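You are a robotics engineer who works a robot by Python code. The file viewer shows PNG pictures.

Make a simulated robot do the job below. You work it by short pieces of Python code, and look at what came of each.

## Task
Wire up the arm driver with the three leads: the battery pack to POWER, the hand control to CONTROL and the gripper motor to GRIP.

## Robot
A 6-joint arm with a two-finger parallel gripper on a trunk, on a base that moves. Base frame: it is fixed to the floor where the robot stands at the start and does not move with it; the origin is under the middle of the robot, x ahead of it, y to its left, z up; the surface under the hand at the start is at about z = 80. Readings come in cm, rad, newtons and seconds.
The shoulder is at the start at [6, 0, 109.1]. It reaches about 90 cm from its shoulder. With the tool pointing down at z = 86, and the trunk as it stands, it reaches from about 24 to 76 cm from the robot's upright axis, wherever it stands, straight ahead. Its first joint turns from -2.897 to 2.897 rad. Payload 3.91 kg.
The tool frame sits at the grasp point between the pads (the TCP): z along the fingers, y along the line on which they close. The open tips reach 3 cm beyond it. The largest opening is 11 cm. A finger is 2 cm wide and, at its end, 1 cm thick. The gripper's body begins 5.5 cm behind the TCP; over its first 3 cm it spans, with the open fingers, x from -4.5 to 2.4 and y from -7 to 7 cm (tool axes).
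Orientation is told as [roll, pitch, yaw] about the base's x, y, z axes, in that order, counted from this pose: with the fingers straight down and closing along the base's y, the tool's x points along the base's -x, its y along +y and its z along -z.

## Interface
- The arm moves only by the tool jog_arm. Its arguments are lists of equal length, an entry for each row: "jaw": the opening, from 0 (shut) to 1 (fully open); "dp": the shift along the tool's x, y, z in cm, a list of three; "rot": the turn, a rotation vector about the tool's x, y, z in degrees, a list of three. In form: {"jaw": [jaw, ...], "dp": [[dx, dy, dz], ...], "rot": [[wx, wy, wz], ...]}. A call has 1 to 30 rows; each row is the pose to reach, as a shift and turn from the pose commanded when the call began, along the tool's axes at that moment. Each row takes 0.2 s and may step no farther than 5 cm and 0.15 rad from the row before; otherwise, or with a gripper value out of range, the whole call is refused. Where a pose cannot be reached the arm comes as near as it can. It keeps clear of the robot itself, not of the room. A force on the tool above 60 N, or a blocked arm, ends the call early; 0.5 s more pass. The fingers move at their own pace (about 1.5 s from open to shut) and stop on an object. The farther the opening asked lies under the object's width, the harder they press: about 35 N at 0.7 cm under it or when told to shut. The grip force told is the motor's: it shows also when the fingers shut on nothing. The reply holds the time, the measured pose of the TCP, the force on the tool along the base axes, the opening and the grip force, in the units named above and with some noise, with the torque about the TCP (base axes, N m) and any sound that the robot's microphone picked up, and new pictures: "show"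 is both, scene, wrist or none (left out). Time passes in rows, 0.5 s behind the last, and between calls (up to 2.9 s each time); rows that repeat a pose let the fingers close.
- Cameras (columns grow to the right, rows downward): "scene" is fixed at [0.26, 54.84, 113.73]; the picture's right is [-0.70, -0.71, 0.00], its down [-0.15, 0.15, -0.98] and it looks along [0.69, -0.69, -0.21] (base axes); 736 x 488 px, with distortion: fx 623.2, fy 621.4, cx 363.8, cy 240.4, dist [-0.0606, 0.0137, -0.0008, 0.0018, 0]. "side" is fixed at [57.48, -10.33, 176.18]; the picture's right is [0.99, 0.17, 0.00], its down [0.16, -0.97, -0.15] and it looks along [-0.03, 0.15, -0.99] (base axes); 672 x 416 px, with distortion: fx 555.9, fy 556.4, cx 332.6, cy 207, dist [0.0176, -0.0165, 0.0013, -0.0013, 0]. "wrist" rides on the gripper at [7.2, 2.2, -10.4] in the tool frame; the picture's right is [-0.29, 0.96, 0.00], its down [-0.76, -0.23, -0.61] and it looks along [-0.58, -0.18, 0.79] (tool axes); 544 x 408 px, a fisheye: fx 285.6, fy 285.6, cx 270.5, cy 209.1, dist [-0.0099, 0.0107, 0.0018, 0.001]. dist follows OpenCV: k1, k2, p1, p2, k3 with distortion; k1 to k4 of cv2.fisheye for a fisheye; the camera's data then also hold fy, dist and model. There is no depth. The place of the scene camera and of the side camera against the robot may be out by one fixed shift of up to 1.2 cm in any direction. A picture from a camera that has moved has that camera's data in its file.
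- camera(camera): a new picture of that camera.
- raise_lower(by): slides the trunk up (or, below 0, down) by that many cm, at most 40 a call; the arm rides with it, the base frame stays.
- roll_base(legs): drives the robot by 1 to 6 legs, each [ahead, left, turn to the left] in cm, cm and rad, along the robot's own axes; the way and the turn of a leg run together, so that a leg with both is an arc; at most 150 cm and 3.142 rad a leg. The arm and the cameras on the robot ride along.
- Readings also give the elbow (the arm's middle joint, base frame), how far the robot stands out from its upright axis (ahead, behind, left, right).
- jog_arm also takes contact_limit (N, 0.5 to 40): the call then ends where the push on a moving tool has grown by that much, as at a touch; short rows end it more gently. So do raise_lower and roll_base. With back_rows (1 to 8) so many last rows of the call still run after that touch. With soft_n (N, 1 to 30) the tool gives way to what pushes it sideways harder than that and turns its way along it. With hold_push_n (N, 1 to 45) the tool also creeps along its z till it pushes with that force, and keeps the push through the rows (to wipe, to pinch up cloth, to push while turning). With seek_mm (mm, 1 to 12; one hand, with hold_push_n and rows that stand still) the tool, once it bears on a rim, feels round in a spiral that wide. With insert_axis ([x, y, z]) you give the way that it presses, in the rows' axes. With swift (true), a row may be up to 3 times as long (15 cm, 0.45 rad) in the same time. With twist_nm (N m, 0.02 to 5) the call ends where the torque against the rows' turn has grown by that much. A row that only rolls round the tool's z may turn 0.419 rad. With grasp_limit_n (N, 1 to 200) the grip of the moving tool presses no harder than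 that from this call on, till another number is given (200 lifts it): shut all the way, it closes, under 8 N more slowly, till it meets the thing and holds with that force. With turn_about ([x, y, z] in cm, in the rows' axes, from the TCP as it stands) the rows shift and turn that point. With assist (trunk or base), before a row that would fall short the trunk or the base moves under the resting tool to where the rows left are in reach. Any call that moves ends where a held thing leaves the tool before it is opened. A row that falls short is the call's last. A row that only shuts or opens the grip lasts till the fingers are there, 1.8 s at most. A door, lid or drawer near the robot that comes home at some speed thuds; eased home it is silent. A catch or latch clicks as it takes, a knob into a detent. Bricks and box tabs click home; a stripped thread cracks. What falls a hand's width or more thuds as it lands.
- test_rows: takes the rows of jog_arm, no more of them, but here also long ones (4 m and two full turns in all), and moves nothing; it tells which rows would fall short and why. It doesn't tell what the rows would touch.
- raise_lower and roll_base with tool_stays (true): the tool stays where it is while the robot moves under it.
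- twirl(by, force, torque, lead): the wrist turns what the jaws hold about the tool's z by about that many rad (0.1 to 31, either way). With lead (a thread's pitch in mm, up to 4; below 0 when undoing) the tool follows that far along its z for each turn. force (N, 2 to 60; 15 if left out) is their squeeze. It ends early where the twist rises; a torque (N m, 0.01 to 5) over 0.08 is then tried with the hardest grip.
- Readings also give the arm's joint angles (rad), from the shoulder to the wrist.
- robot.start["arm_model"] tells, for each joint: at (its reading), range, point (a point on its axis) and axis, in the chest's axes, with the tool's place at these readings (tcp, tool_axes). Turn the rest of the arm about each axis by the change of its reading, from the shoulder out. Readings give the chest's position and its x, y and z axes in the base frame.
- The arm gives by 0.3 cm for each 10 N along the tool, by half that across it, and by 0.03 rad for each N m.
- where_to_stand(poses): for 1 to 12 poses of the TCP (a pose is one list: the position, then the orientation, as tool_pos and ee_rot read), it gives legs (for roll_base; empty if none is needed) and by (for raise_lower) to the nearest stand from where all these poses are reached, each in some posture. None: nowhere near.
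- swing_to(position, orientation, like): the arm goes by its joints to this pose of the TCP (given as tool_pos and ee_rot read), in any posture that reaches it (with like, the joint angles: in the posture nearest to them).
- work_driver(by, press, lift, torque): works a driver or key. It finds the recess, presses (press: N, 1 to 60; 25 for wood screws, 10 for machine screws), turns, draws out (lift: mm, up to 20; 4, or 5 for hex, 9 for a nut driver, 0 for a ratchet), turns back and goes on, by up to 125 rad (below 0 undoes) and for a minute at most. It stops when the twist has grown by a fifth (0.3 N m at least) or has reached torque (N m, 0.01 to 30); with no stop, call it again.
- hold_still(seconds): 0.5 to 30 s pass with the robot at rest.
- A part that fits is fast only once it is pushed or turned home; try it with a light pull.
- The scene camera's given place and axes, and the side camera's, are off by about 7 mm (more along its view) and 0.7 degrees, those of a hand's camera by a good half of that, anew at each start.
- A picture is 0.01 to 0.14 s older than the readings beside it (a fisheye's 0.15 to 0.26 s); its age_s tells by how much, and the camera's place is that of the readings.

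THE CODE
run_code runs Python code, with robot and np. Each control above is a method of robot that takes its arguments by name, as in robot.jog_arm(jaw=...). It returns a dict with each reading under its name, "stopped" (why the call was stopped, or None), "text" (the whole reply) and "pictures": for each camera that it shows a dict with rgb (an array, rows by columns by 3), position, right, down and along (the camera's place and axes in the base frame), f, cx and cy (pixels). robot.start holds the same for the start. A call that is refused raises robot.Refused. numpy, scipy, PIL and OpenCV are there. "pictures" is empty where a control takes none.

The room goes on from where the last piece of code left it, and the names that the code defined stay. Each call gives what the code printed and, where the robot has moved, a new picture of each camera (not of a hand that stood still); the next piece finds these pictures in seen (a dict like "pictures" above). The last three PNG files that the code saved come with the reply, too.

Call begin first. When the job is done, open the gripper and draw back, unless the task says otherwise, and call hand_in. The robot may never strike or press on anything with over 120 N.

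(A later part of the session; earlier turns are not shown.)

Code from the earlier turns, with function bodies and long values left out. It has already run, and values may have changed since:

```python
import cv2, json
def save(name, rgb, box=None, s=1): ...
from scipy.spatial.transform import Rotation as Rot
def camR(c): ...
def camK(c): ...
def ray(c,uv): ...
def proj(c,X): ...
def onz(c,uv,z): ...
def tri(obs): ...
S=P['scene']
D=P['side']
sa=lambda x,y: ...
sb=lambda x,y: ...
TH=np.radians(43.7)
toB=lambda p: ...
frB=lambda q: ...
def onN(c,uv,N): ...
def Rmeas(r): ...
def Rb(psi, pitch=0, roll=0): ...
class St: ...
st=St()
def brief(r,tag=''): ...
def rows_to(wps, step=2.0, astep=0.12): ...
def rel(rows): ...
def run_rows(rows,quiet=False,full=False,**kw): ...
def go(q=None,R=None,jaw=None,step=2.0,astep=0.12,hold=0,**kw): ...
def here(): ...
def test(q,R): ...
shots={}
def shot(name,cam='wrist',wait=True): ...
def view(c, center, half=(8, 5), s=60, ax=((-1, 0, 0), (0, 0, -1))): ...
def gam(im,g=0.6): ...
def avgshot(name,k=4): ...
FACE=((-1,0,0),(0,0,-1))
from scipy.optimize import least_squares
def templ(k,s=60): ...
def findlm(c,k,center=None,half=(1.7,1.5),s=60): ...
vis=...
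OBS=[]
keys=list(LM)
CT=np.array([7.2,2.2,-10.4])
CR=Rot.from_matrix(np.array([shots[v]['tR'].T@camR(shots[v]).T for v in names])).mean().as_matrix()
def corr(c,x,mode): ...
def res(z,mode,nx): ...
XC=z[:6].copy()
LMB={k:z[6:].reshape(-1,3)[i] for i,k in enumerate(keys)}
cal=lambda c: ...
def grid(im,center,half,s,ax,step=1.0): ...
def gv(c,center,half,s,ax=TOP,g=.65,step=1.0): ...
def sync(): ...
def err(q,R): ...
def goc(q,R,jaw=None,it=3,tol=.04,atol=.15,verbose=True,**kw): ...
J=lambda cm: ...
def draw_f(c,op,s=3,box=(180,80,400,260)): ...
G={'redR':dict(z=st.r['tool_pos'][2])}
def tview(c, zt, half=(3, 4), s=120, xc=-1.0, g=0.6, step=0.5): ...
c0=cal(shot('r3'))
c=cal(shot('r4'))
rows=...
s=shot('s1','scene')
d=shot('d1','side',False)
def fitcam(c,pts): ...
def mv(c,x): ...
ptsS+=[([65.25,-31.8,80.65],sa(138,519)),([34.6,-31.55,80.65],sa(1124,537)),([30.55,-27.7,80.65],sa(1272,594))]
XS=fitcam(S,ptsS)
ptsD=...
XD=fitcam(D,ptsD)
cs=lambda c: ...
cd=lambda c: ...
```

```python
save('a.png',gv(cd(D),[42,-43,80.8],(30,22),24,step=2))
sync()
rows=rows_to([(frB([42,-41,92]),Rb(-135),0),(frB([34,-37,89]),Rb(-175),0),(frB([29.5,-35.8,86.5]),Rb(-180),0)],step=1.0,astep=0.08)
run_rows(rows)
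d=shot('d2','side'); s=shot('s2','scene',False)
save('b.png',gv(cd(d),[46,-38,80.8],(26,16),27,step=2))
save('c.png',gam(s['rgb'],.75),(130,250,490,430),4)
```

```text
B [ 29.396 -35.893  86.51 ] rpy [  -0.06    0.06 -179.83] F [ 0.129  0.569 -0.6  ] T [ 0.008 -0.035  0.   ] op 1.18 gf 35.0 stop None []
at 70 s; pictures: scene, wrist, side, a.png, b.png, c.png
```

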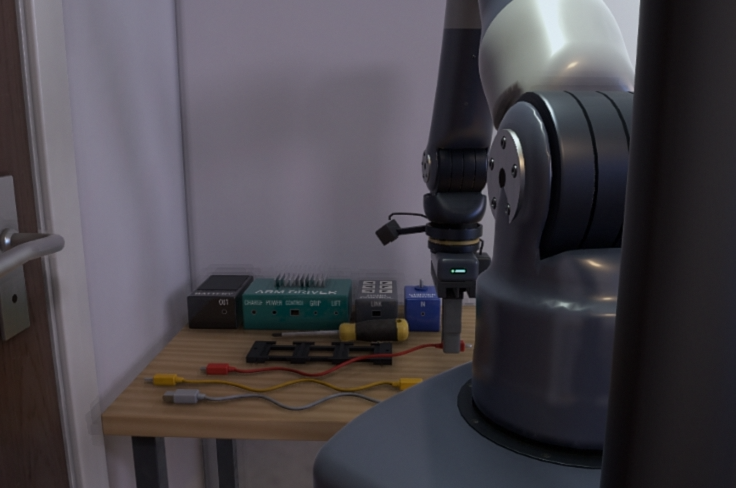

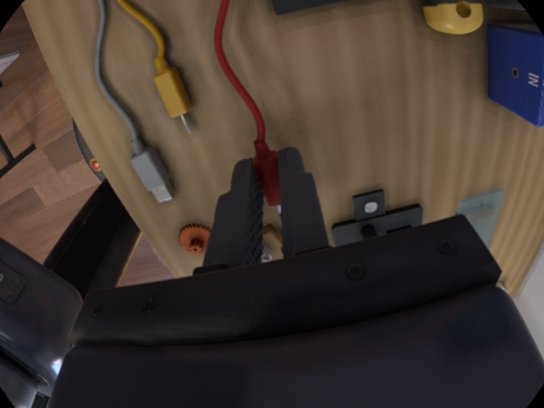

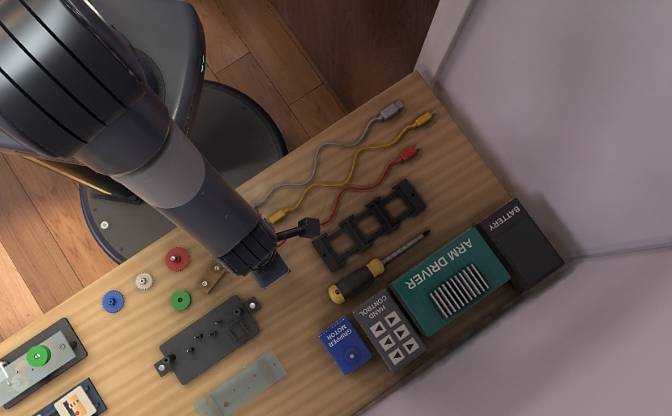

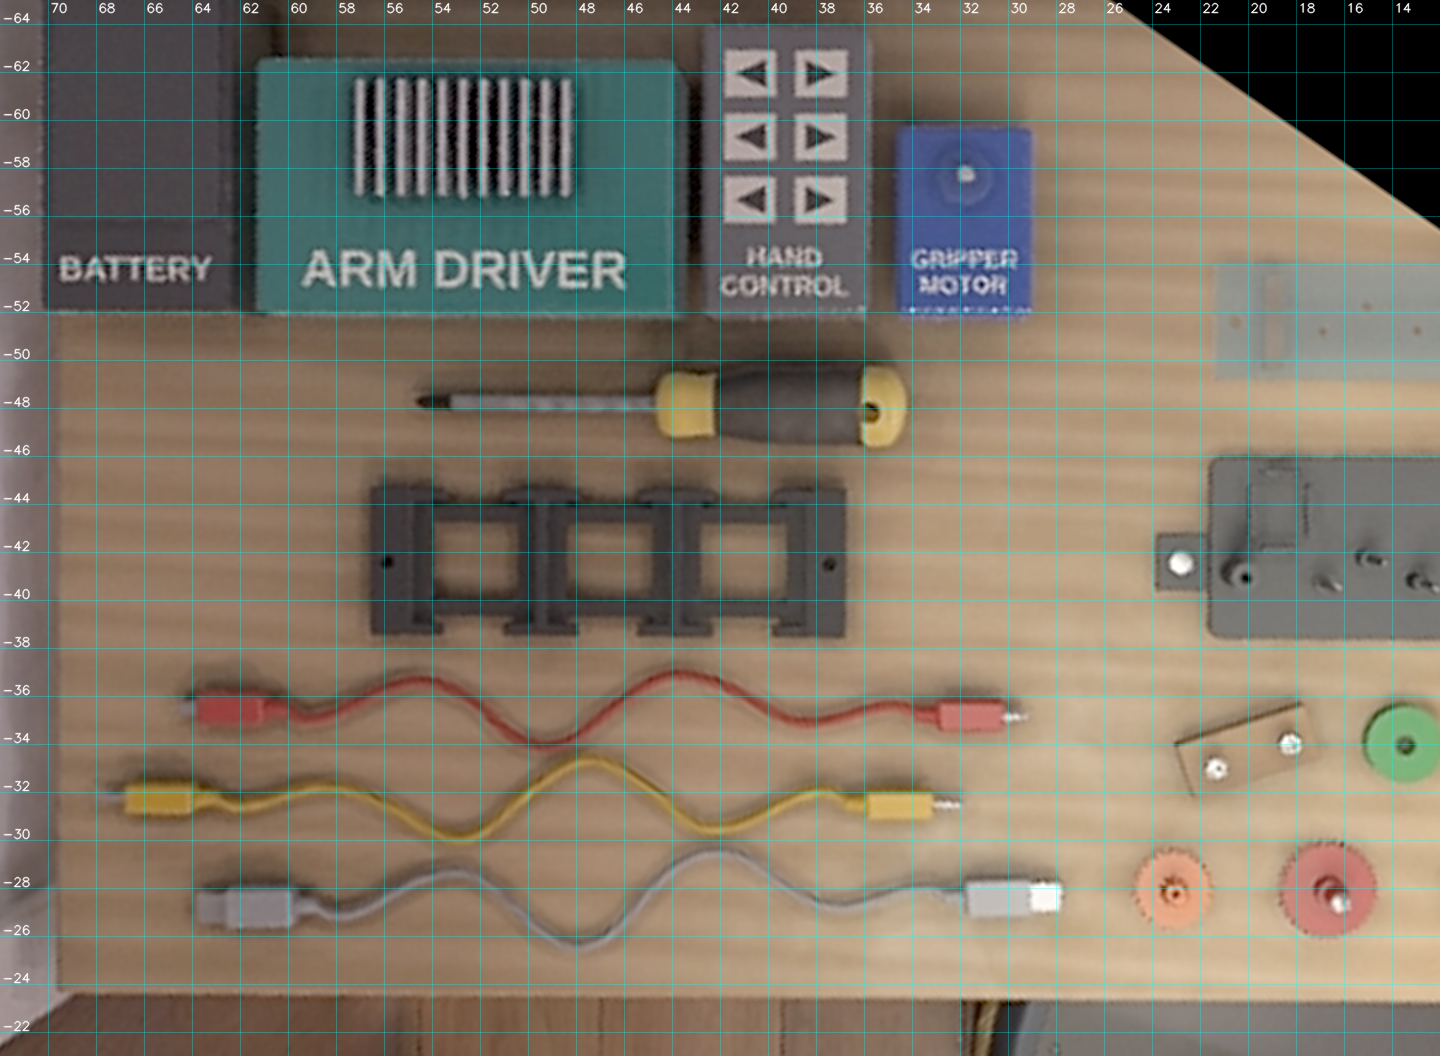

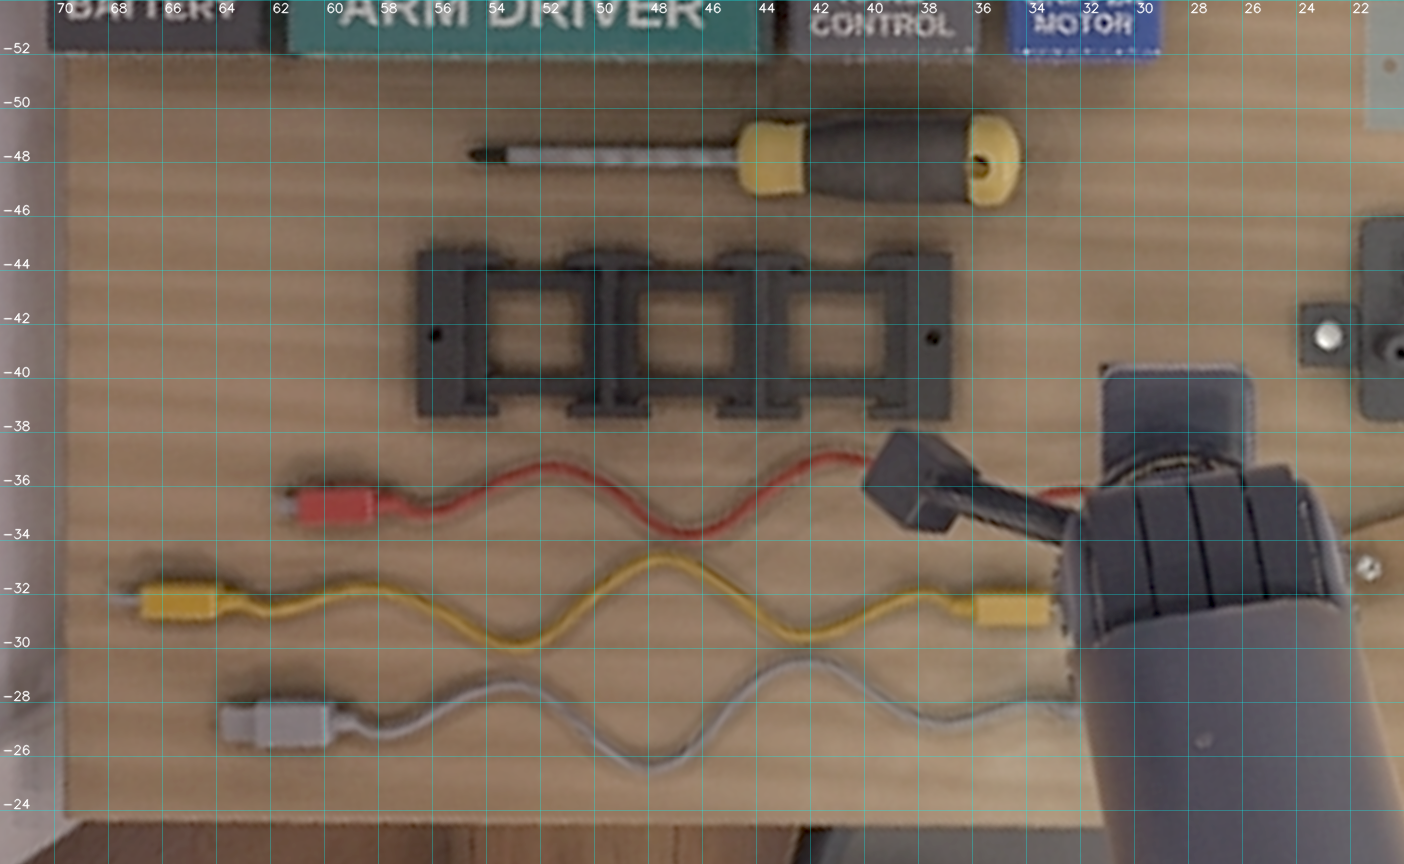

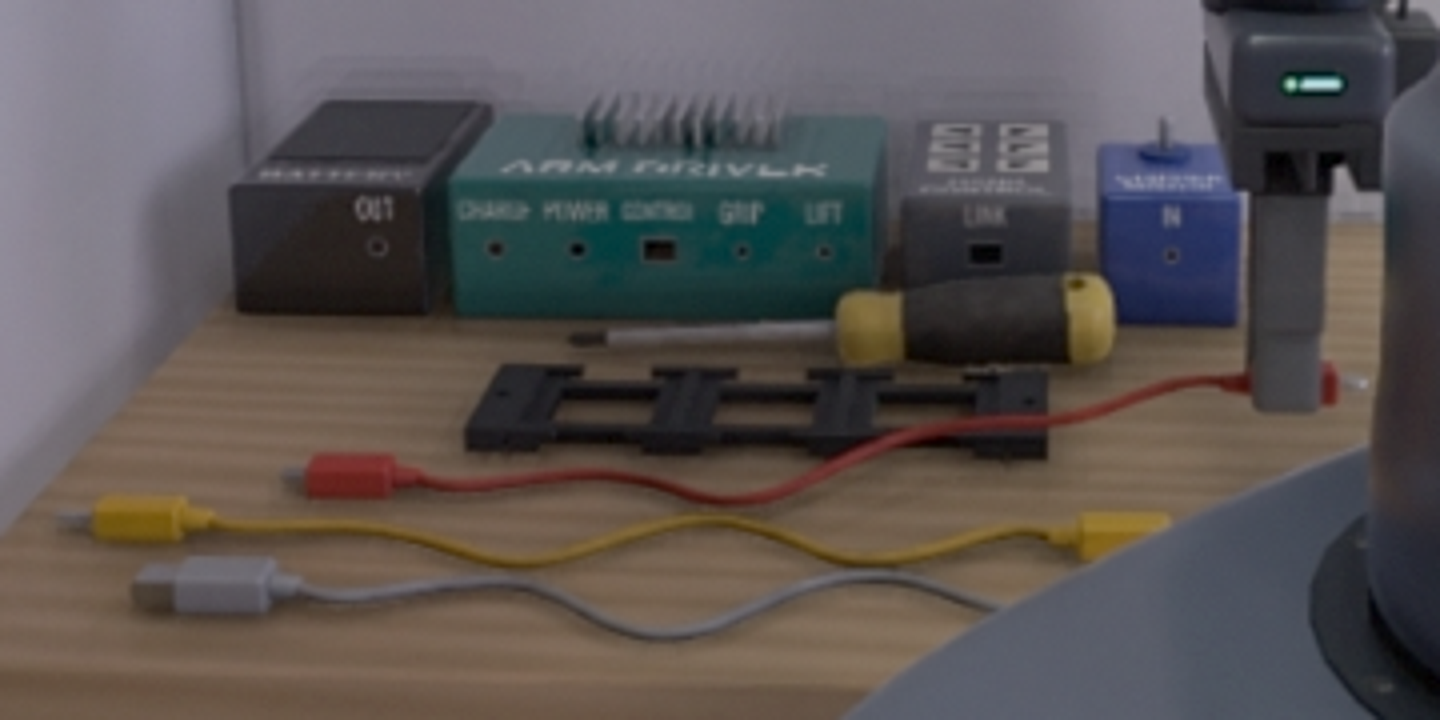

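```python
sync(); go([29.5,-35.6,83.6],Rb(-180),step=1)
sync(); go(here()+[0,0,-0.6],step=.1,contact_limit=2)
sync(); go(None,None,J(2.4),hold=1)
sync(); go(here()+[0,0,6])
go([45,-36,90],Rb(-90)); go([56,-35.5,88],Rb(-10))
goc([59.3,-35.3,85.2],Rb(-0.4),it=2)
c=cal(shot('r5'))
save('a.png',gv(c,[59.5,-35,81.25],(5,4),100))
```

```text
B [ 29.372 -35.773  83.65 ] rpy [  -0.06    0.06 -179.83] F [-0.858  0.405 -0.2  ] T [-0.007 -0.021  0.01 ] op 1.18 gf 35.0 stop None []
!! off by [0.136 0.229 0.27 ]
 B [ 29.508 -35.544  83.32 ] rpy [  -0.06    0.06 -179.83] F [ 0.431 -0.273  1.   ] T [-0.021 -0.008 -0.02 ] op 1.18 gf 34.9 stop stopped in row 6: the force on the tool changed by as much as was asked; the commanded pose now lies on the row's line, as far along as the tool got []
 B [ 29.523 -35.586  83.28 ] rpy [  -0.06    0.06 -179.83] F [-0.694 -0.582 -1.1  ] T [-0.021  0.007 -0.01 ] op 2.4 gf 0.1 stop None []
 B [ 29.511 -35.671  89.22 ] rpy [  -0.06    0.06 -179.83] F [ 0.635  0.085 -0.4  ] T [ 0.014  0.014 -0.03 ] op 2.4 gf 0.0 stop None []
 B [ 45.044 -36.019  89.91 ] rpy [ -0.23  -0.23 -89.94] F [0.  0.  1.4] T [-0.014  0.014 -0.01 ] op 2.4 gf 0.0 stop None []
 B [ 56.104 -35.301  87.84 ] rpy [-0.17  0.23 -9.95] F [-0.276 -0.289  0.6  ] T [ 0.    -0.014  0.02 ] op 2.4 gf 0.1 stop None []
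it1 B [ 59.231 -35.315  84.97 ] rpy [-0.06  0.   -0.16] F [ 0.214 -0.066 -0.7  ] T [-0.014 -0.     0.02 ] op 2.4 gf 0.0 stop None []
at 84 s; pictures: scene, wrist, side, a.png
```

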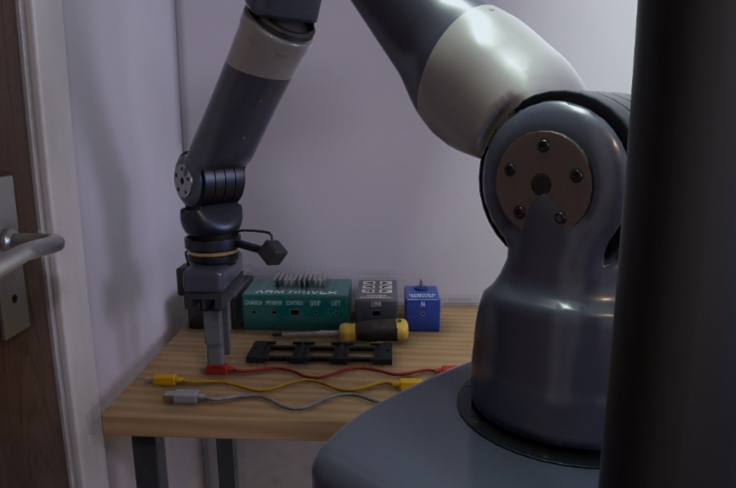

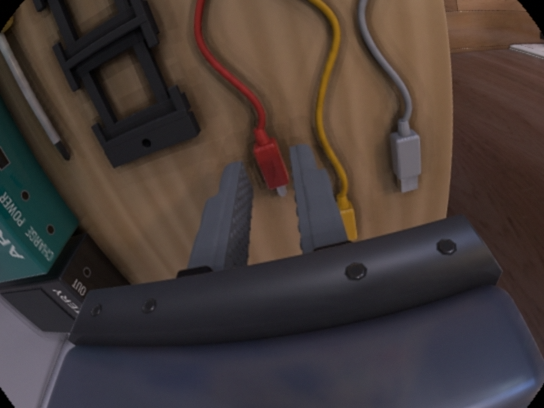

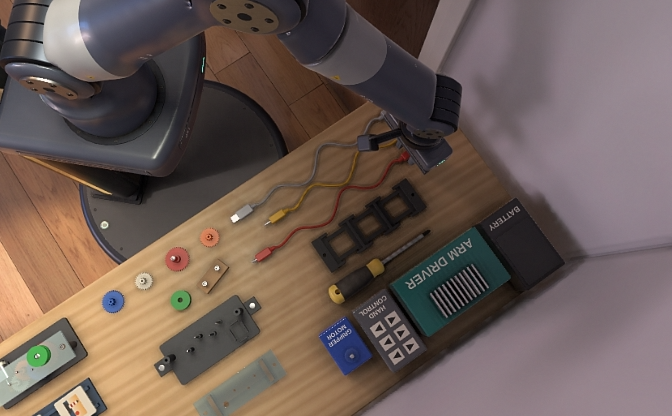

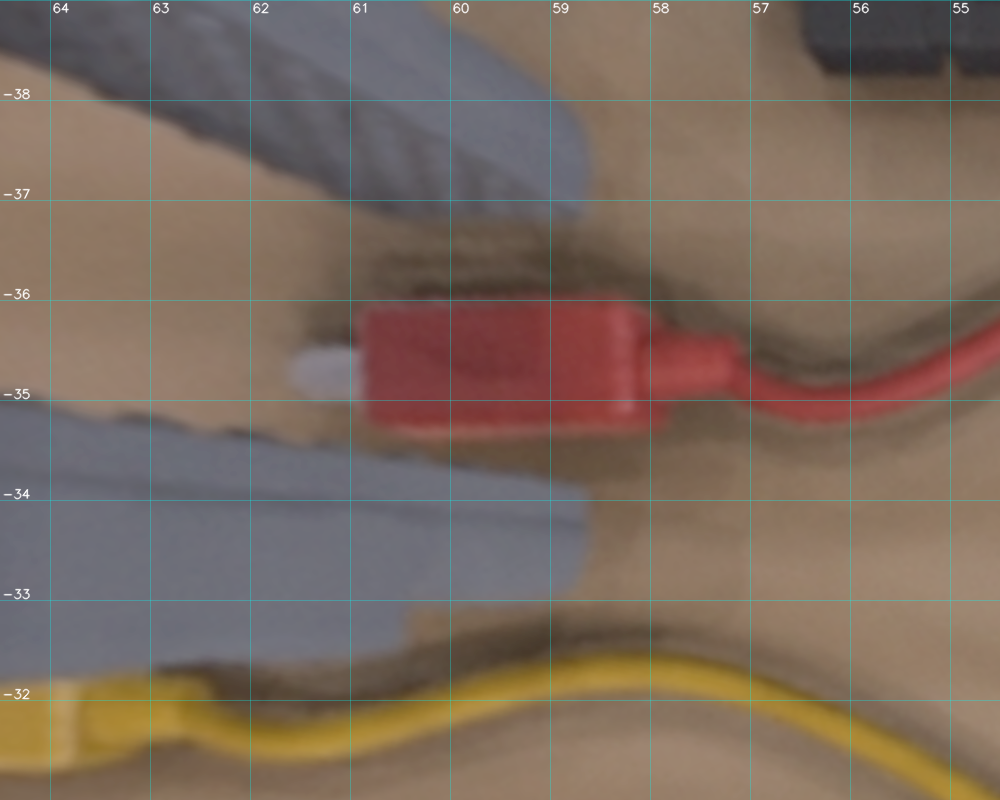

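```python
def pick(name,q,psi,op=2.3,pitch=0):
    goc([q[0],q[1],83.6],Rb(psi,pitch),J(op),it=2,step=.7)
    sync(); r=go(here()+[0,0,-1.0],step=0.1,contact_limit=2.5,quiet=True); zt=r['tool_pos'][2]
    print('touch z',zt,toB(r['ft_force']))
    if not(82.85<zt<83.3): print('unexpected touch height'); return False
    sync(); go([q[0],q[1],zt+0.13],quiet=True)
    go(None,None,0.0,hold=1)
    G[name]=dict(z=st.r['tool_pos'][2],zt=zt,R=Rmeas(st.r),op=st.r['opening']); 
    return True
if pick('redL',[59.3,-35.37],1.0):
    c0=cal(shot('r6'))
    sync(); go(here()+[0,0,3.5],step=1)
    c=cal(shot('r7')); brief(st.r)
    save('a.png',np.hstack([tview(c0,1.9),tview(c,1.9)]))
```

```text
it1 B [ 59.416 -35.395  83.74 ] rpy [-0.06 -0.17  0.99] F [-0.858  0.405  0.4  ] T [ 0.007  0.021 -0.01 ] op 2.4 gf 0.1 stop None []
!! off by [-0.125 -0.088  0.31 ]
touch z 83.05 [-0.239  1.197 -0.3  ]
 B [ 59.45  -35.317  83.1  ] rpy [-0.06 -0.11  0.99] F [0.424 0.01  0.6  ] T [ 0.029 -0.028 -0.01 ] op 1.18 gf 35.0 stop None []
 B [ 59.407 -35.318  86.57 ] rpy [-0.06 -0.11  0.99] F [-0.855  0.264 -0.5  ] T [-0.007  0.007  0.08 ] op 1.18 gf 34.9 stop None []
 B [ 59.435 -35.303  86.61 ] rpy [-0.06 -0.11  0.99] F [ 0.076 -0.21  -0.2  ] T [-0.014  0.014 -0.01 ] op 1.18 gf 35.2 stop None []
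at 91 s; pictures: scene, wrist, side, a.png
```

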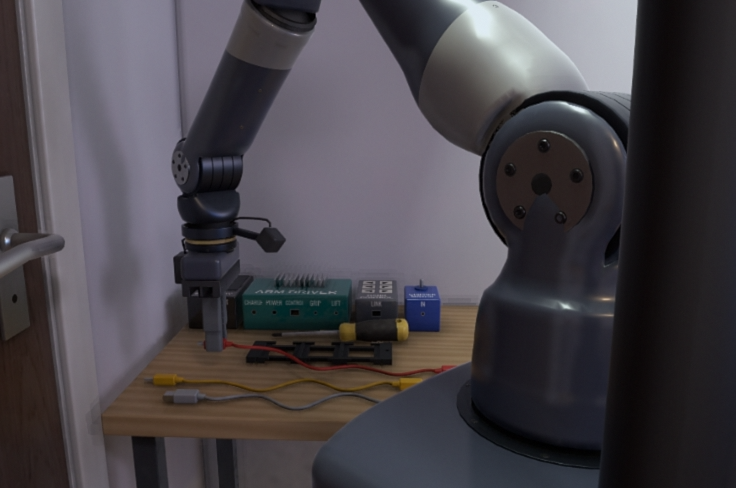

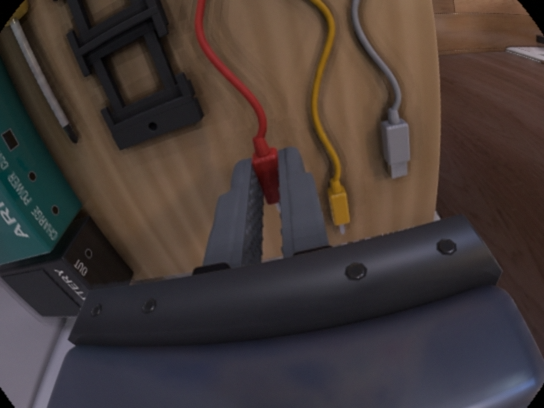

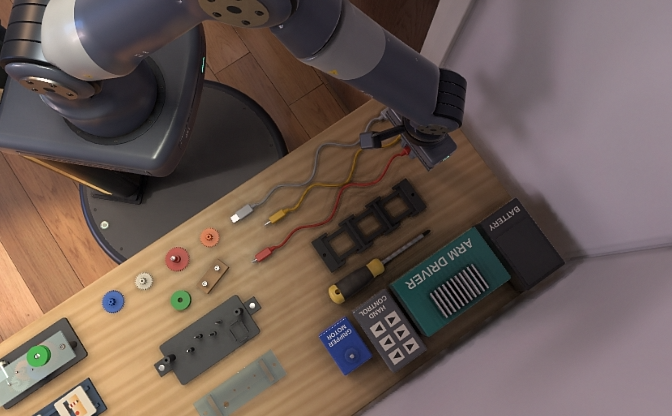

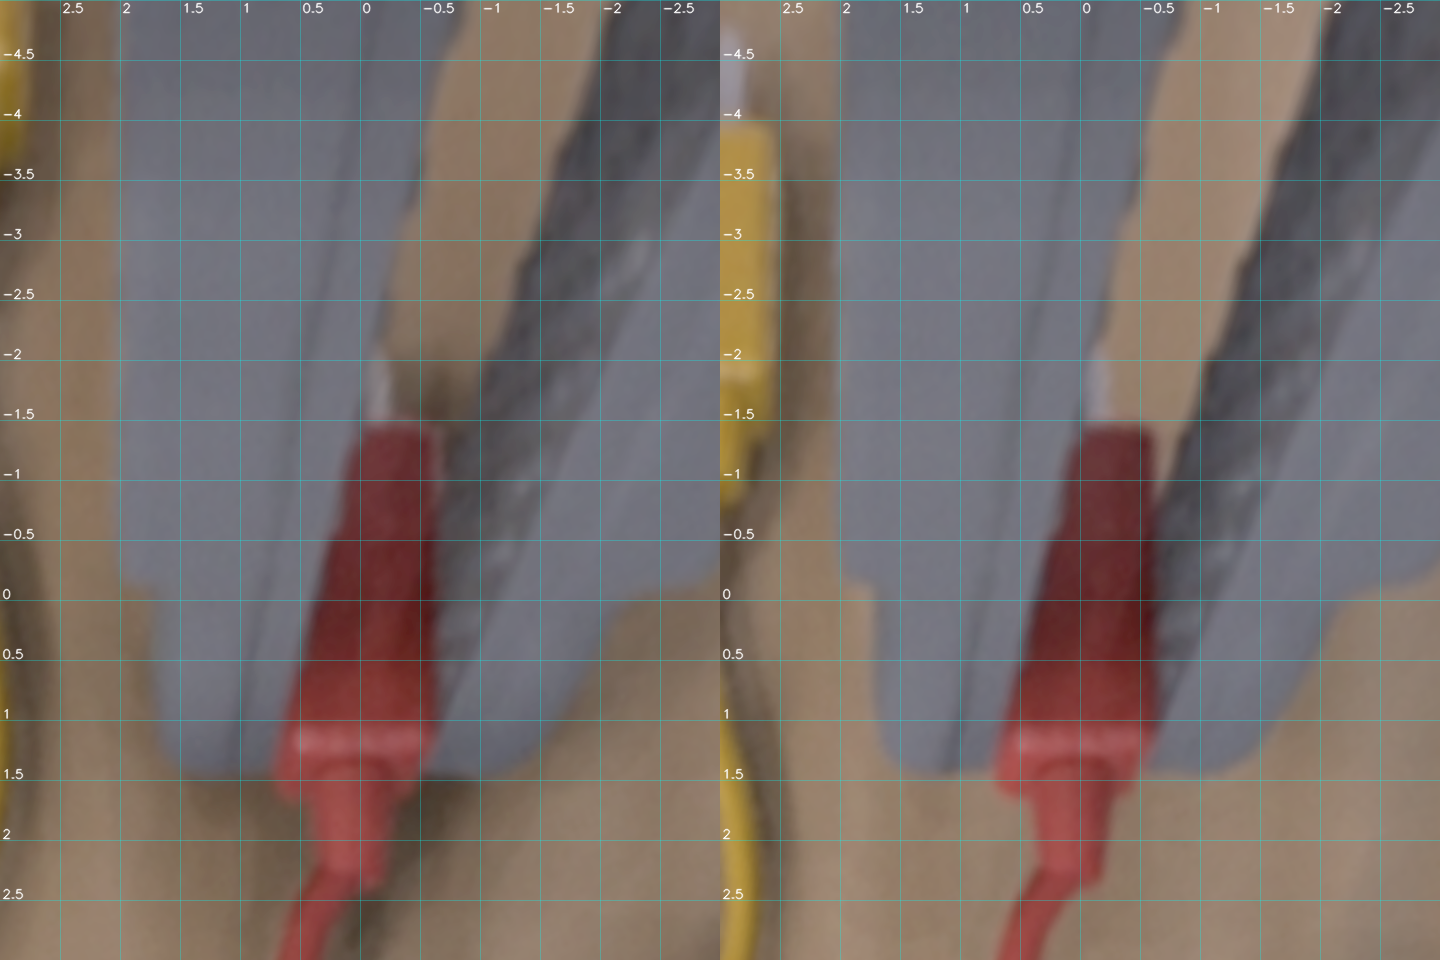

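```python
d1=ray(cs(S),(188,240));d2=ray(cd(D),(600,253))
A=np.c_[d1[:2],-d2[:2]]; t=np.linalg.solve(A,cd(D)['position'][:2]-cs(S)['position'][:2]); print('corner',toB(cs(S)['position']+t[0]*d1))
PSI=-90.33
sync()
rows=rows_to([(frB([60,-38,87]),Rb(-30),0),(frB([61.5,-42,87]),Rb(-65),0),(frB([62.6,-45.5,86]),Rb(PSI),0)],step=.8,astep=0.07)
run_rows(rows)
d=shot('d3','side'); s=shot('s3','scene',False)
save('c.png',gam(s['rgb'],.75),(130,150,490,430),4)
```

```text
corner [ 72.161 -65.827  91.37 ]
 B [ 62.447 -45.54   86.01 ] rpy [  0.23   0.   -90.22] F [ 0.977  0.588 -0.4  ] T [-0.     0.014  0.01 ] op 1.18 gf 35.3 stop None []
at 97 s; pictures: scene, wrist, side, c.png
```

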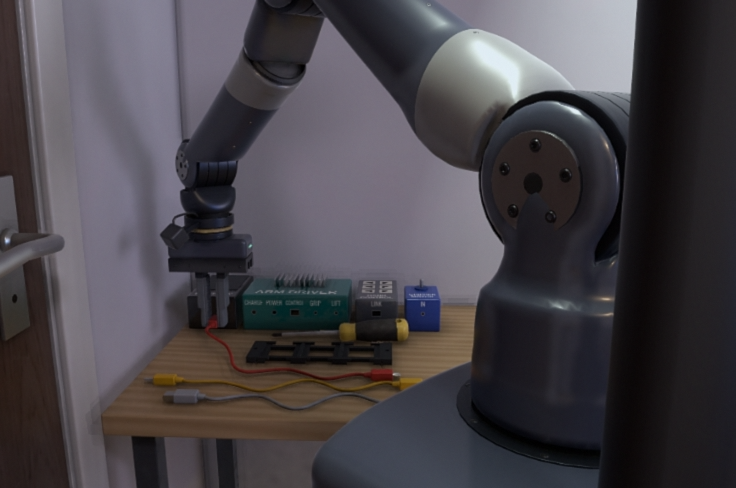

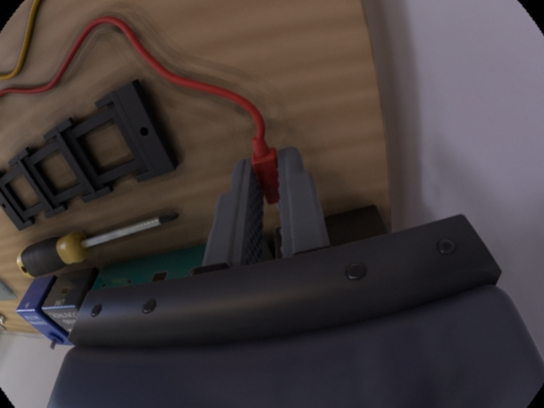

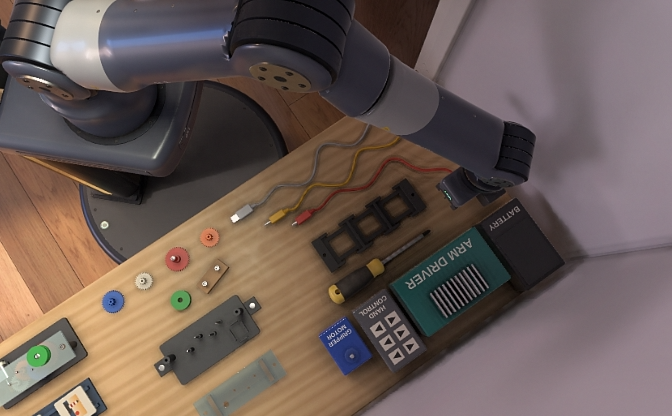

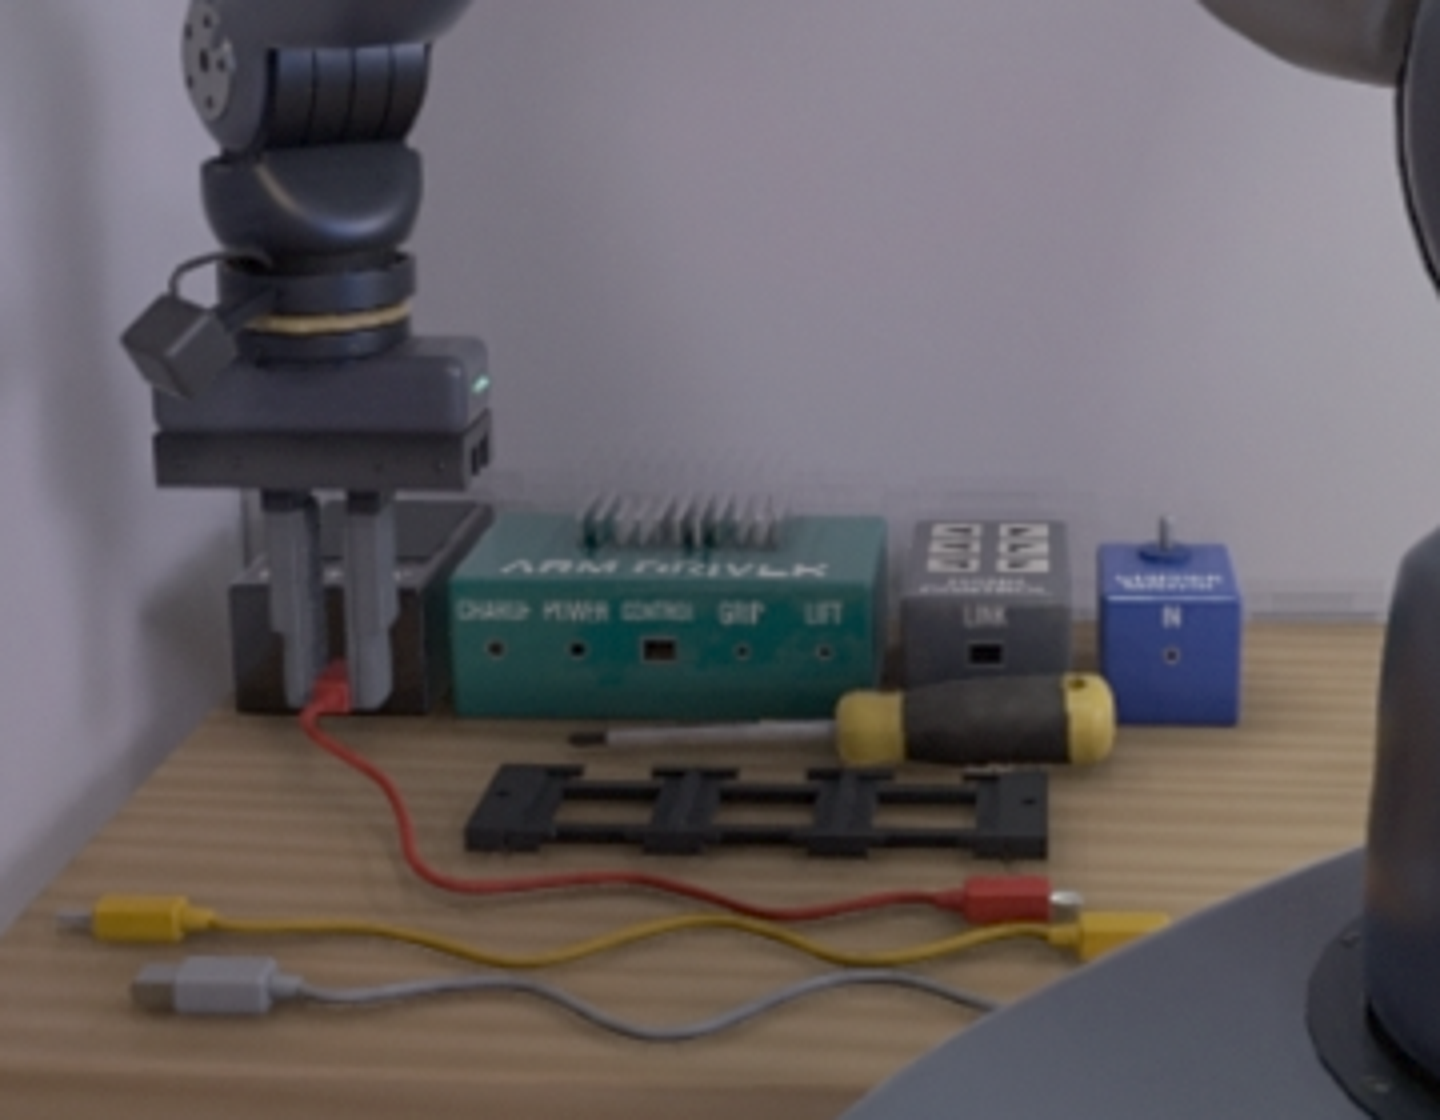

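```python
def locate(c,ks):
    ob=[]
    for k in ks:
        uv,sc,X=findlm(c,k,LMB[k],half=(1.45,1.3))
        print(' ',k,round(sc,2),'seen-expected',X-LMB[k])
        if sc>.6: ob.append((k,uv))
    if not ob: return np.zeros(3)
    def f(dl):
        d=dict(c); d['position']=c['position']+frB(dl)
        return np.concatenate([(proj(d,frB(LMB[k]))-uv)/.4 for k,uv in ob]+[dl/.08])
    o=least_squares(f,np.zeros(3)); print('  true-reading offset',o.x,'res',np.round(o.fun,1)); return o.x
def tippos(xt,zt): return toB(np.array(st.r['tool_pos'])+Rmeas(st.r)@np.array([xt,0,zt]))
def tcp_for(X,R,xt,zt): return np.array(X)-toB(R@np.array([xt,0,zt]))
XT,ZT=-2.45,2.42
Rk=Rb(PSI)
goc(tcp_for(LMB['OUT']+[0,.6,0],Rk,XT,ZT),Rk,step=.5)
c=cal(avgshot('i1',3)); print('tip',tippos(XT,ZT))
dl=locate(c,['CHARGE','POWER','CONTROL','GRIP'])
save('a.png',gv(c,[58,-51.82,83],(9,3),80,FACE,g=.5))
```

```text
it2 B [ 62.73  -48.645  85.24 ] rpy [ -0.23   0.29 -90.4 ] F [ 0.082 -0.493  0.4  ] T [ 0.013  0.029 -0.01 ] op 1.18 gf 35.2 stop None []
tip [ 62.696 -51.067  82.813]
  CHARGE 0.31 seen-expected [-0.717  0.     0.7  ]
  POWER 0.9 seen-expected [-0.233  0.    -0.25 ]
  CONTROL 0.93 seen-expected [-0.317  0.    -0.283]
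  GRIP 0.42 seen-expected [-0.35   0.    -0.267]
  true-reading offset [ 0.072 -0.158  0.054] res [ 0.1 -0.   0.5  0.6  0.9 -2.   0.7]
at 100 s; pictures: scene, wrist, side, a.png
```

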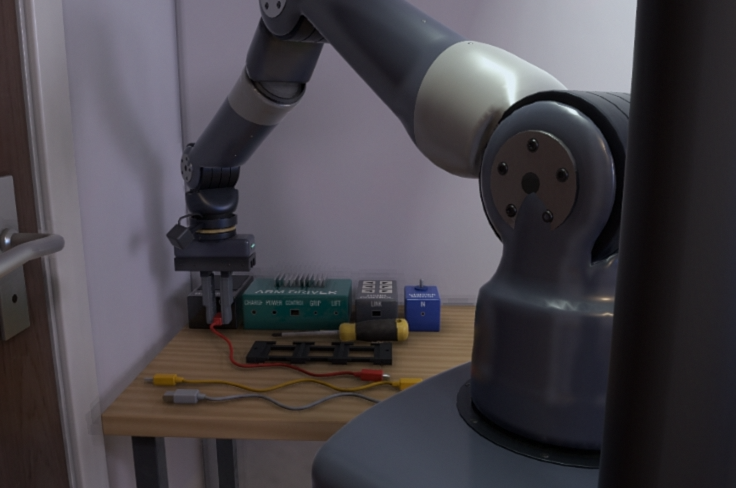

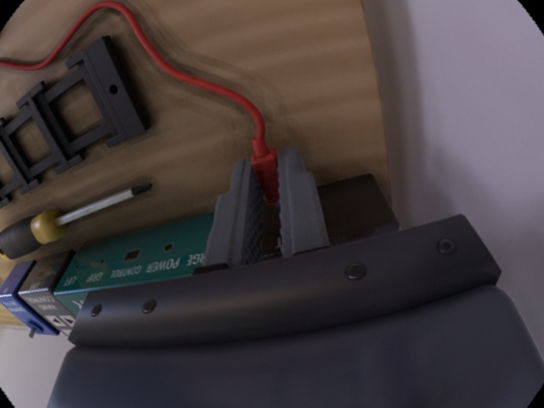

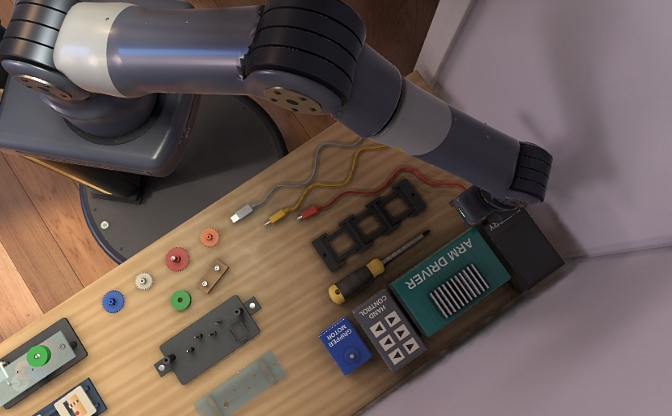

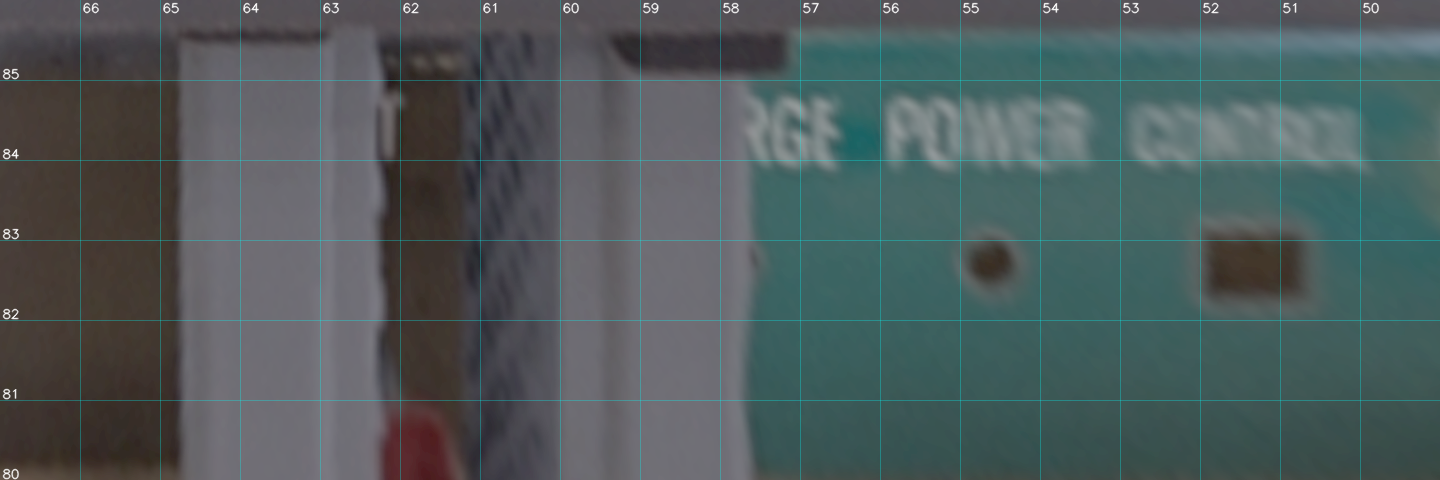

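```python
def nudge(d,**kw):
    sync(); r=go(here()+np.array(d,float),quiet=True,**kw); return r
def show(tag=''):
    e=np.degrees(st.r['ee_rot']); print(tag,'tip',tippos(XT,ZT),'rp',np.round(e[:2],2),'psi %.2f'%(e[2]-np.degrees(TH)),'F',toB(st.r.get('mean force',st.r['ft_force'])).round(1),'T',toB(st.r['torque']).round(2),st.r['stopped'] or '')
show('now')
for i in range(3):
    nudge([0,0,.08]); show('z+.08')
for i in range(2):
    st.r=robot.hold_still(seconds=1.0); show('hold')
for i in range(3):
    nudge([0,0,-.08]); show('z-.08')
for i in range(3):
    nudge([.08,0,0]); show('u+.08')
```

```text
now tip [ 62.696 -51.067  82.813] rp [-0.23  0.17] psi -90.40 F [-0.2  0.1 -0.4] T [-0.03  0.01  0.01] 
z+.08 tip [ 62.862 -51.226  83.023] rp [-0.23  0.17] psi -90.40 F [ 0.3 -0.1  0.3] T [-0.01 -0.01  0.04] 
z+.08 tip [ 62.826 -51.205  83.073] rp [-0.23  0.17] psi -90.40 F [ 0.   1.3 -0.3] T [-0.03 -0.   -0.01] 
z+.08 tip [ 62.795 -51.079  83.153] rp [-0.23  0.17] psi -90.40 F [-0.9 -0.7 -0.2] T [-0.02  0.01 -0.03] 
hold tip [ 62.802 -51.086  83.133] rp [-0.23  0.17] psi -90.40 F [-0.2  0.2 -0.4] T [-0.01  0.01  0.01] 
hold tip [ 62.802 -51.086  83.143] rp [-0.23  0.17] psi -90.40 F [-0.2  0.  -0.2] T [-0.02  0.02  0.05] 
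z-.08 tip [ 62.699 -51.208  83.033] rp [-0.23  0.17] psi -90.40 F [ 0.2  0.2 -0.3] T [ 0.    0.   -0.01] 
z-.08 tip [ 62.854 -51.177  82.983] rp [-0.23  0.17] psi -90.40 F [0.2 0.6 0.2] T [ 0.01  0.01 -0.04] 
z-.08 tip [ 62.824 -51.102  82.878] rp [-0.23  0.29] psi -90.40 F [ 0.5 -0.2 -0.2] T [0.01 0.01 0.  ] 
u+.08 tip [ 62.86  -51.113  82.933] rp [-0.23  0.17] psi -90.40 F [-0.3 -0.4  0. ] T [0.04 0.03 0.03] 
u+.08 tip [ 62.84  -51.191  82.943] rp [-0.23  0.17] psi -90.40 F [0.1 0.4 1.1] T [0.02 0.02 0.01] 
u+.08 tip [ 62.995 -51.159  83.053] rp [-0.23  0.17] psi -90.40 F [1.1 0.2 0.2] T [-0.01  0.03  0.  ]
at 107 s; pictures: scene, wrist, side
```

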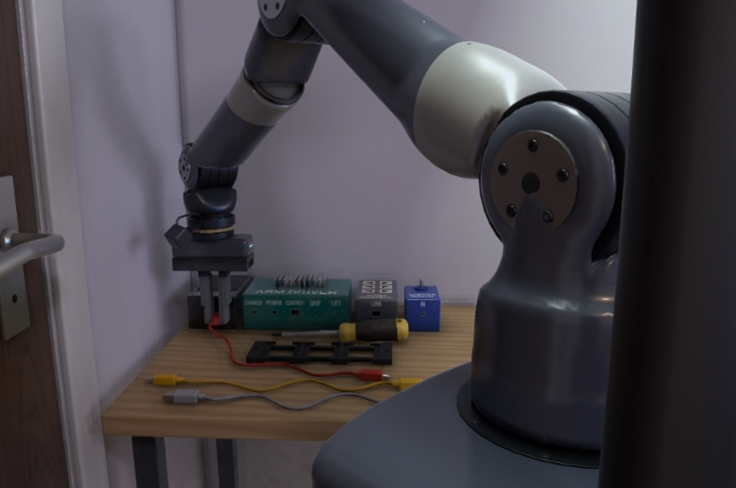

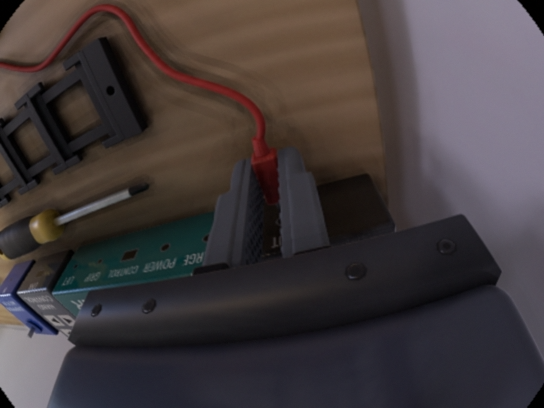

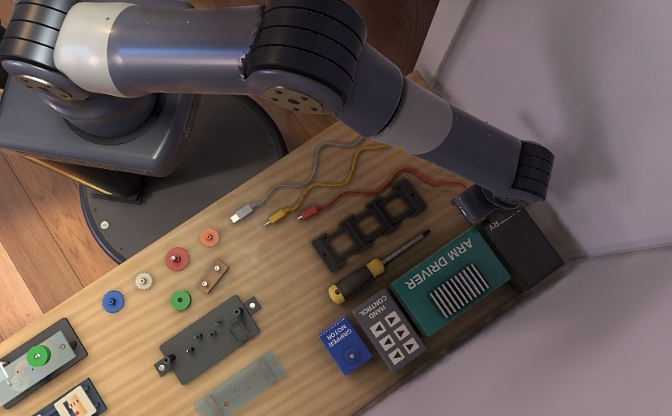

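```python
def lmX(c,k): return findlm(c,k,LMB[k],half=(1.45,1.3))[2]-LMB[k]
for i in range(8):
    sgn=(-1)**i
    nudge([-0.03*sgn,0,0.0]); c=shot('t',wait=True)
    a=cal(c); b=corr(c,XC,'cam')
    uv=findlm(a,'POWER',LMB['POWER'],half=(1.45,1.3))[0]; uv2=findlm(a,'CONTROL',LMB['CONTROL'],half=(1.45,1.3))[0]
    print('tcp',toB(c['tp']),'cam',toB(c['position']),'uv',uv.round(2),uv2.round(2),'tcp-mode',lmX(a,'POWER')[[0,2]],'cam-mode',lmX(b,'POWER')[[0,2]],st.r['joint angles'])
```

```text
tcp [ 63.002 -48.767  85.5  ] cam [ 65.358 -41.64   95.74 ] uv [164.94 246.93] [129.12 254.55] tcp-mode [-0.083  0.117] cam-mode [-0.033 -0.033] [0.105, 1.187, 0.0, 0.913, 0.0, 1.045, 0.71]
tcp [ 63.008 -48.759  85.5  ] cam [ 65.365 -41.633  95.75 ] uv [164.77 246.89] [129.18 254.47] tcp-mode [-0.1  0.1] cam-mode [-0.033 -0.033] [0.105, 1.187, 0.0, 0.913, 0.0, 1.045, 0.71]
tcp [ 63.008 -48.759  85.5  ] cam [ 65.357 -41.626  95.74 ] uv [164.97 246.85] [129.11 254.64] tcp-mode [-0.083  0.1  ] cam-mode [-0.05 -0.05] [0.105, 1.187, 0.0, 0.913, 0.0, 1.045, 0.71]
tcp [ 63.008 -48.759  85.5  ] cam [ 65.357 -41.626  95.74 ] uv [164.97 246.85] [129.18 254.47] tcp-mode [-0.083  0.1  ] cam-mode [-0.05 -0.05] [0.105, 1.187, 0.0, 0.913, 0.0, 1.045, 0.71]
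tcp [ 63.008 -48.759  85.5  ] cam [ 65.365 -41.633  95.75 ] uv [164.77 246.89] [129.18 254.47] tcp-mode [-0.1  0.1] cam-mode [-0.033 -0.033] [0.105, 1.187, 0.0, 0.913, 0.0, 1.045, 0.71]
tcp [ 63.008 -48.759  85.5  ] cam [ 65.357 -41.626  95.74 ] uv [164.97 246.85] [129.11 254.64] tcp-mode [-0.083  0.1  ] cam-mode [-0.05 -0.05] [0.105, 1.187, 0.0, 0.913, 0.0, 1.045, 0.71]
tcp [ 63.008 -48.759  85.5  ] cam [ 65.357 -41.626  95.74 ] uv [164.77 246.89] [129.18 254.47] tcp-mode [-0.1  0.1] cam-mode [-0.05 -0.05] [0.105, 1.187, 0.0, 0.913, 0.0, 1.045, 0.71]
tcp [ 63.008 -48.759  85.5  ] cam [ 65.365 -41.633  95.74 ] uv [164.77 246.89] [129.18 254.47] tcp-mode [-0.1  0.1] cam-mode [-0.033 -0.05 ] [0.105, 1.187, 0.0, 0.913, 0.0, 1.045, 0.71]
at 114 s; pictures: scene, wrist, side
```

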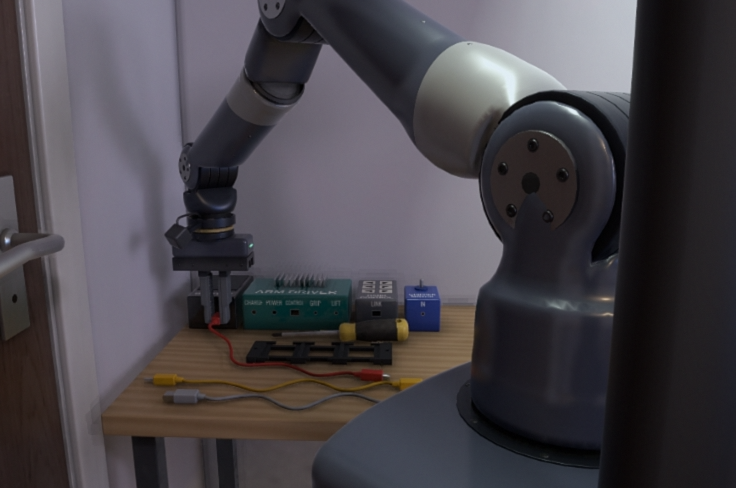

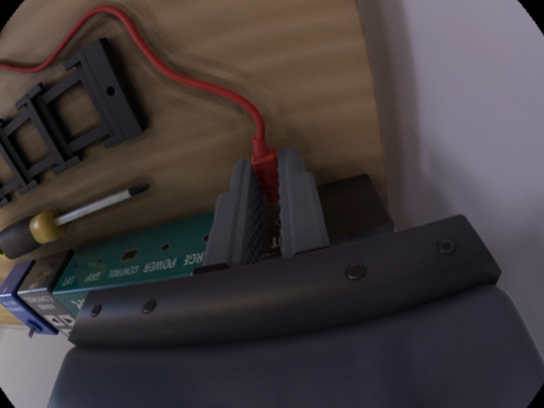

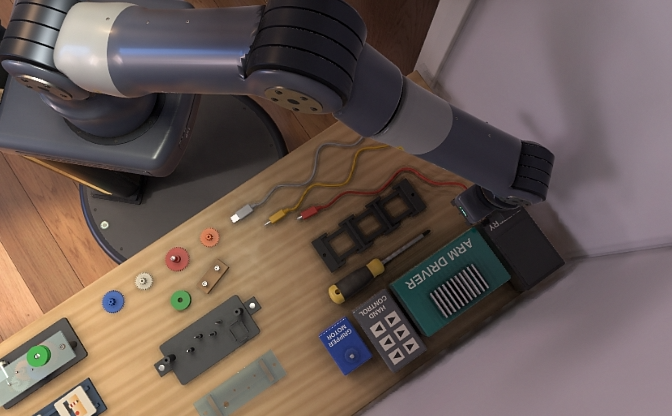

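```python
def fused(c):
    Rc=camR(c).T@CR.T; pc=np.array(c['position'])-Rc@CT
    Rm=Rot.from_matrix(np.array([Rc,c['tR']])).mean().as_matrix()
    return (pc+c['tp'])/2,Rm
def mk(c,p,R,x):
    d=dict(c); d['tp']=p; d['tR']=R; d['position']=p+R@(CT+x[:3]); d['right'],d['down'],d['along']=(R@Rot.from_rotvec(x[3:6]).as_matrix()@CR).T; return d
print('mean cam-in-tool',np.mean([shots[v]['tR'].T@(shots[v]['position']-shots[v]['tp']) for v in shots if shots[v]['model']=='fisheye'],0))
vs=list(vis); FU={v:fused(shots[v]) for v in vs}
def res2(z):
    x=z[:6]; L=z[6:36].reshape(-1,3); V=z[36:].reshape(-1,6); out=[]
    cs_={v:mk(shots[v],FU[v][0]+V[i,:3],Rot.from_rotvec(V[i,3:]).as_matrix()@FU[v][1],x) for i,v in enumerate(vs)}
    for v,k,uv in OBS: out.append((proj(cs_[v],frB(L[keys.index(k)]))-uv)/.2)
    out+= [V[:,:3].ravel()/.045,V[:,3:].ravel()/.0009,x[:3]/.3,x[3:]/.005]
    return np.concatenate(out)
z0=np.r_[XC,np.ravel([LMB[k] for k in keys]),np.zeros(6*len(vs))]
o=least_squares(res2,z0); z=o.x
cov=np.linalg.inv(o.jac.T@o.jac); sd=np.sqrt(np.diag(cov))
print('rms px',np.sqrt(np.mean((o.fun[:2*len(OBS)]*.2)**2)),'x',z[:3],np.degrees(z[3:6]),'sd',sd[:3],np.degrees(sd[3:6]))
for i,k in enumerate(keys): print(k,z[6+3*i:9+3*i],sd[6+3*i:9+3*i])
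print(z[36:].reshape(-1,6)[:,:3].std(0))
XC=z[:6].copy(); LMB={k:z[6+3*i:9+3*i].copy() for i,k in enumerate(keys)}
def cal(c):
    p,R=fused(c); return mk(c,p,R,XC)
save('a.png',np.hstack([tview(cal(shots['r7']),1.85),tview(cal(shots['r4']),1.9)]))
```

```text
mean cam-in-tool [  7.233   2.23  -10.337]
rms px 0.08727913401394939 x [-0.181 -0.085  0.264] [-0.084  0.     0.087] sd [0.026 0.024 0.042] [0.042 0.064 0.069]
OUT [ 62.71  -51.763  83.028] [0.043 0.038 0.045]
CHARGE [ 58.029 -51.761  83.002] [0.035 0.036 0.043]
POWER [ 54.843 -51.756  82.991] [0.031 0.033 0.041]
CONTROL [ 51.647 -51.736  82.996] [0.028 0.033 0.04 ]
GRIP [ 48.454 -51.714  82.996] [0.027 0.032 0.04 ]
LIFT [ 45.263 -51.691  82.993] [0.028 0.034 0.041]
LINK [ 39.066 -51.667  82.986] [0.033 0.034 0.041]
IN [ 31.967 -51.641  82.97 ] [0.045 0.039 0.045]
hR [ 37.441 -41.577  81.001] [0.028 0.023 0.041]
hL [ 55.808 -41.692  80.984] [0.026 0.023 0.048]
[0.043 0.026 0.032]
at 114 s; pictures: a.png
```

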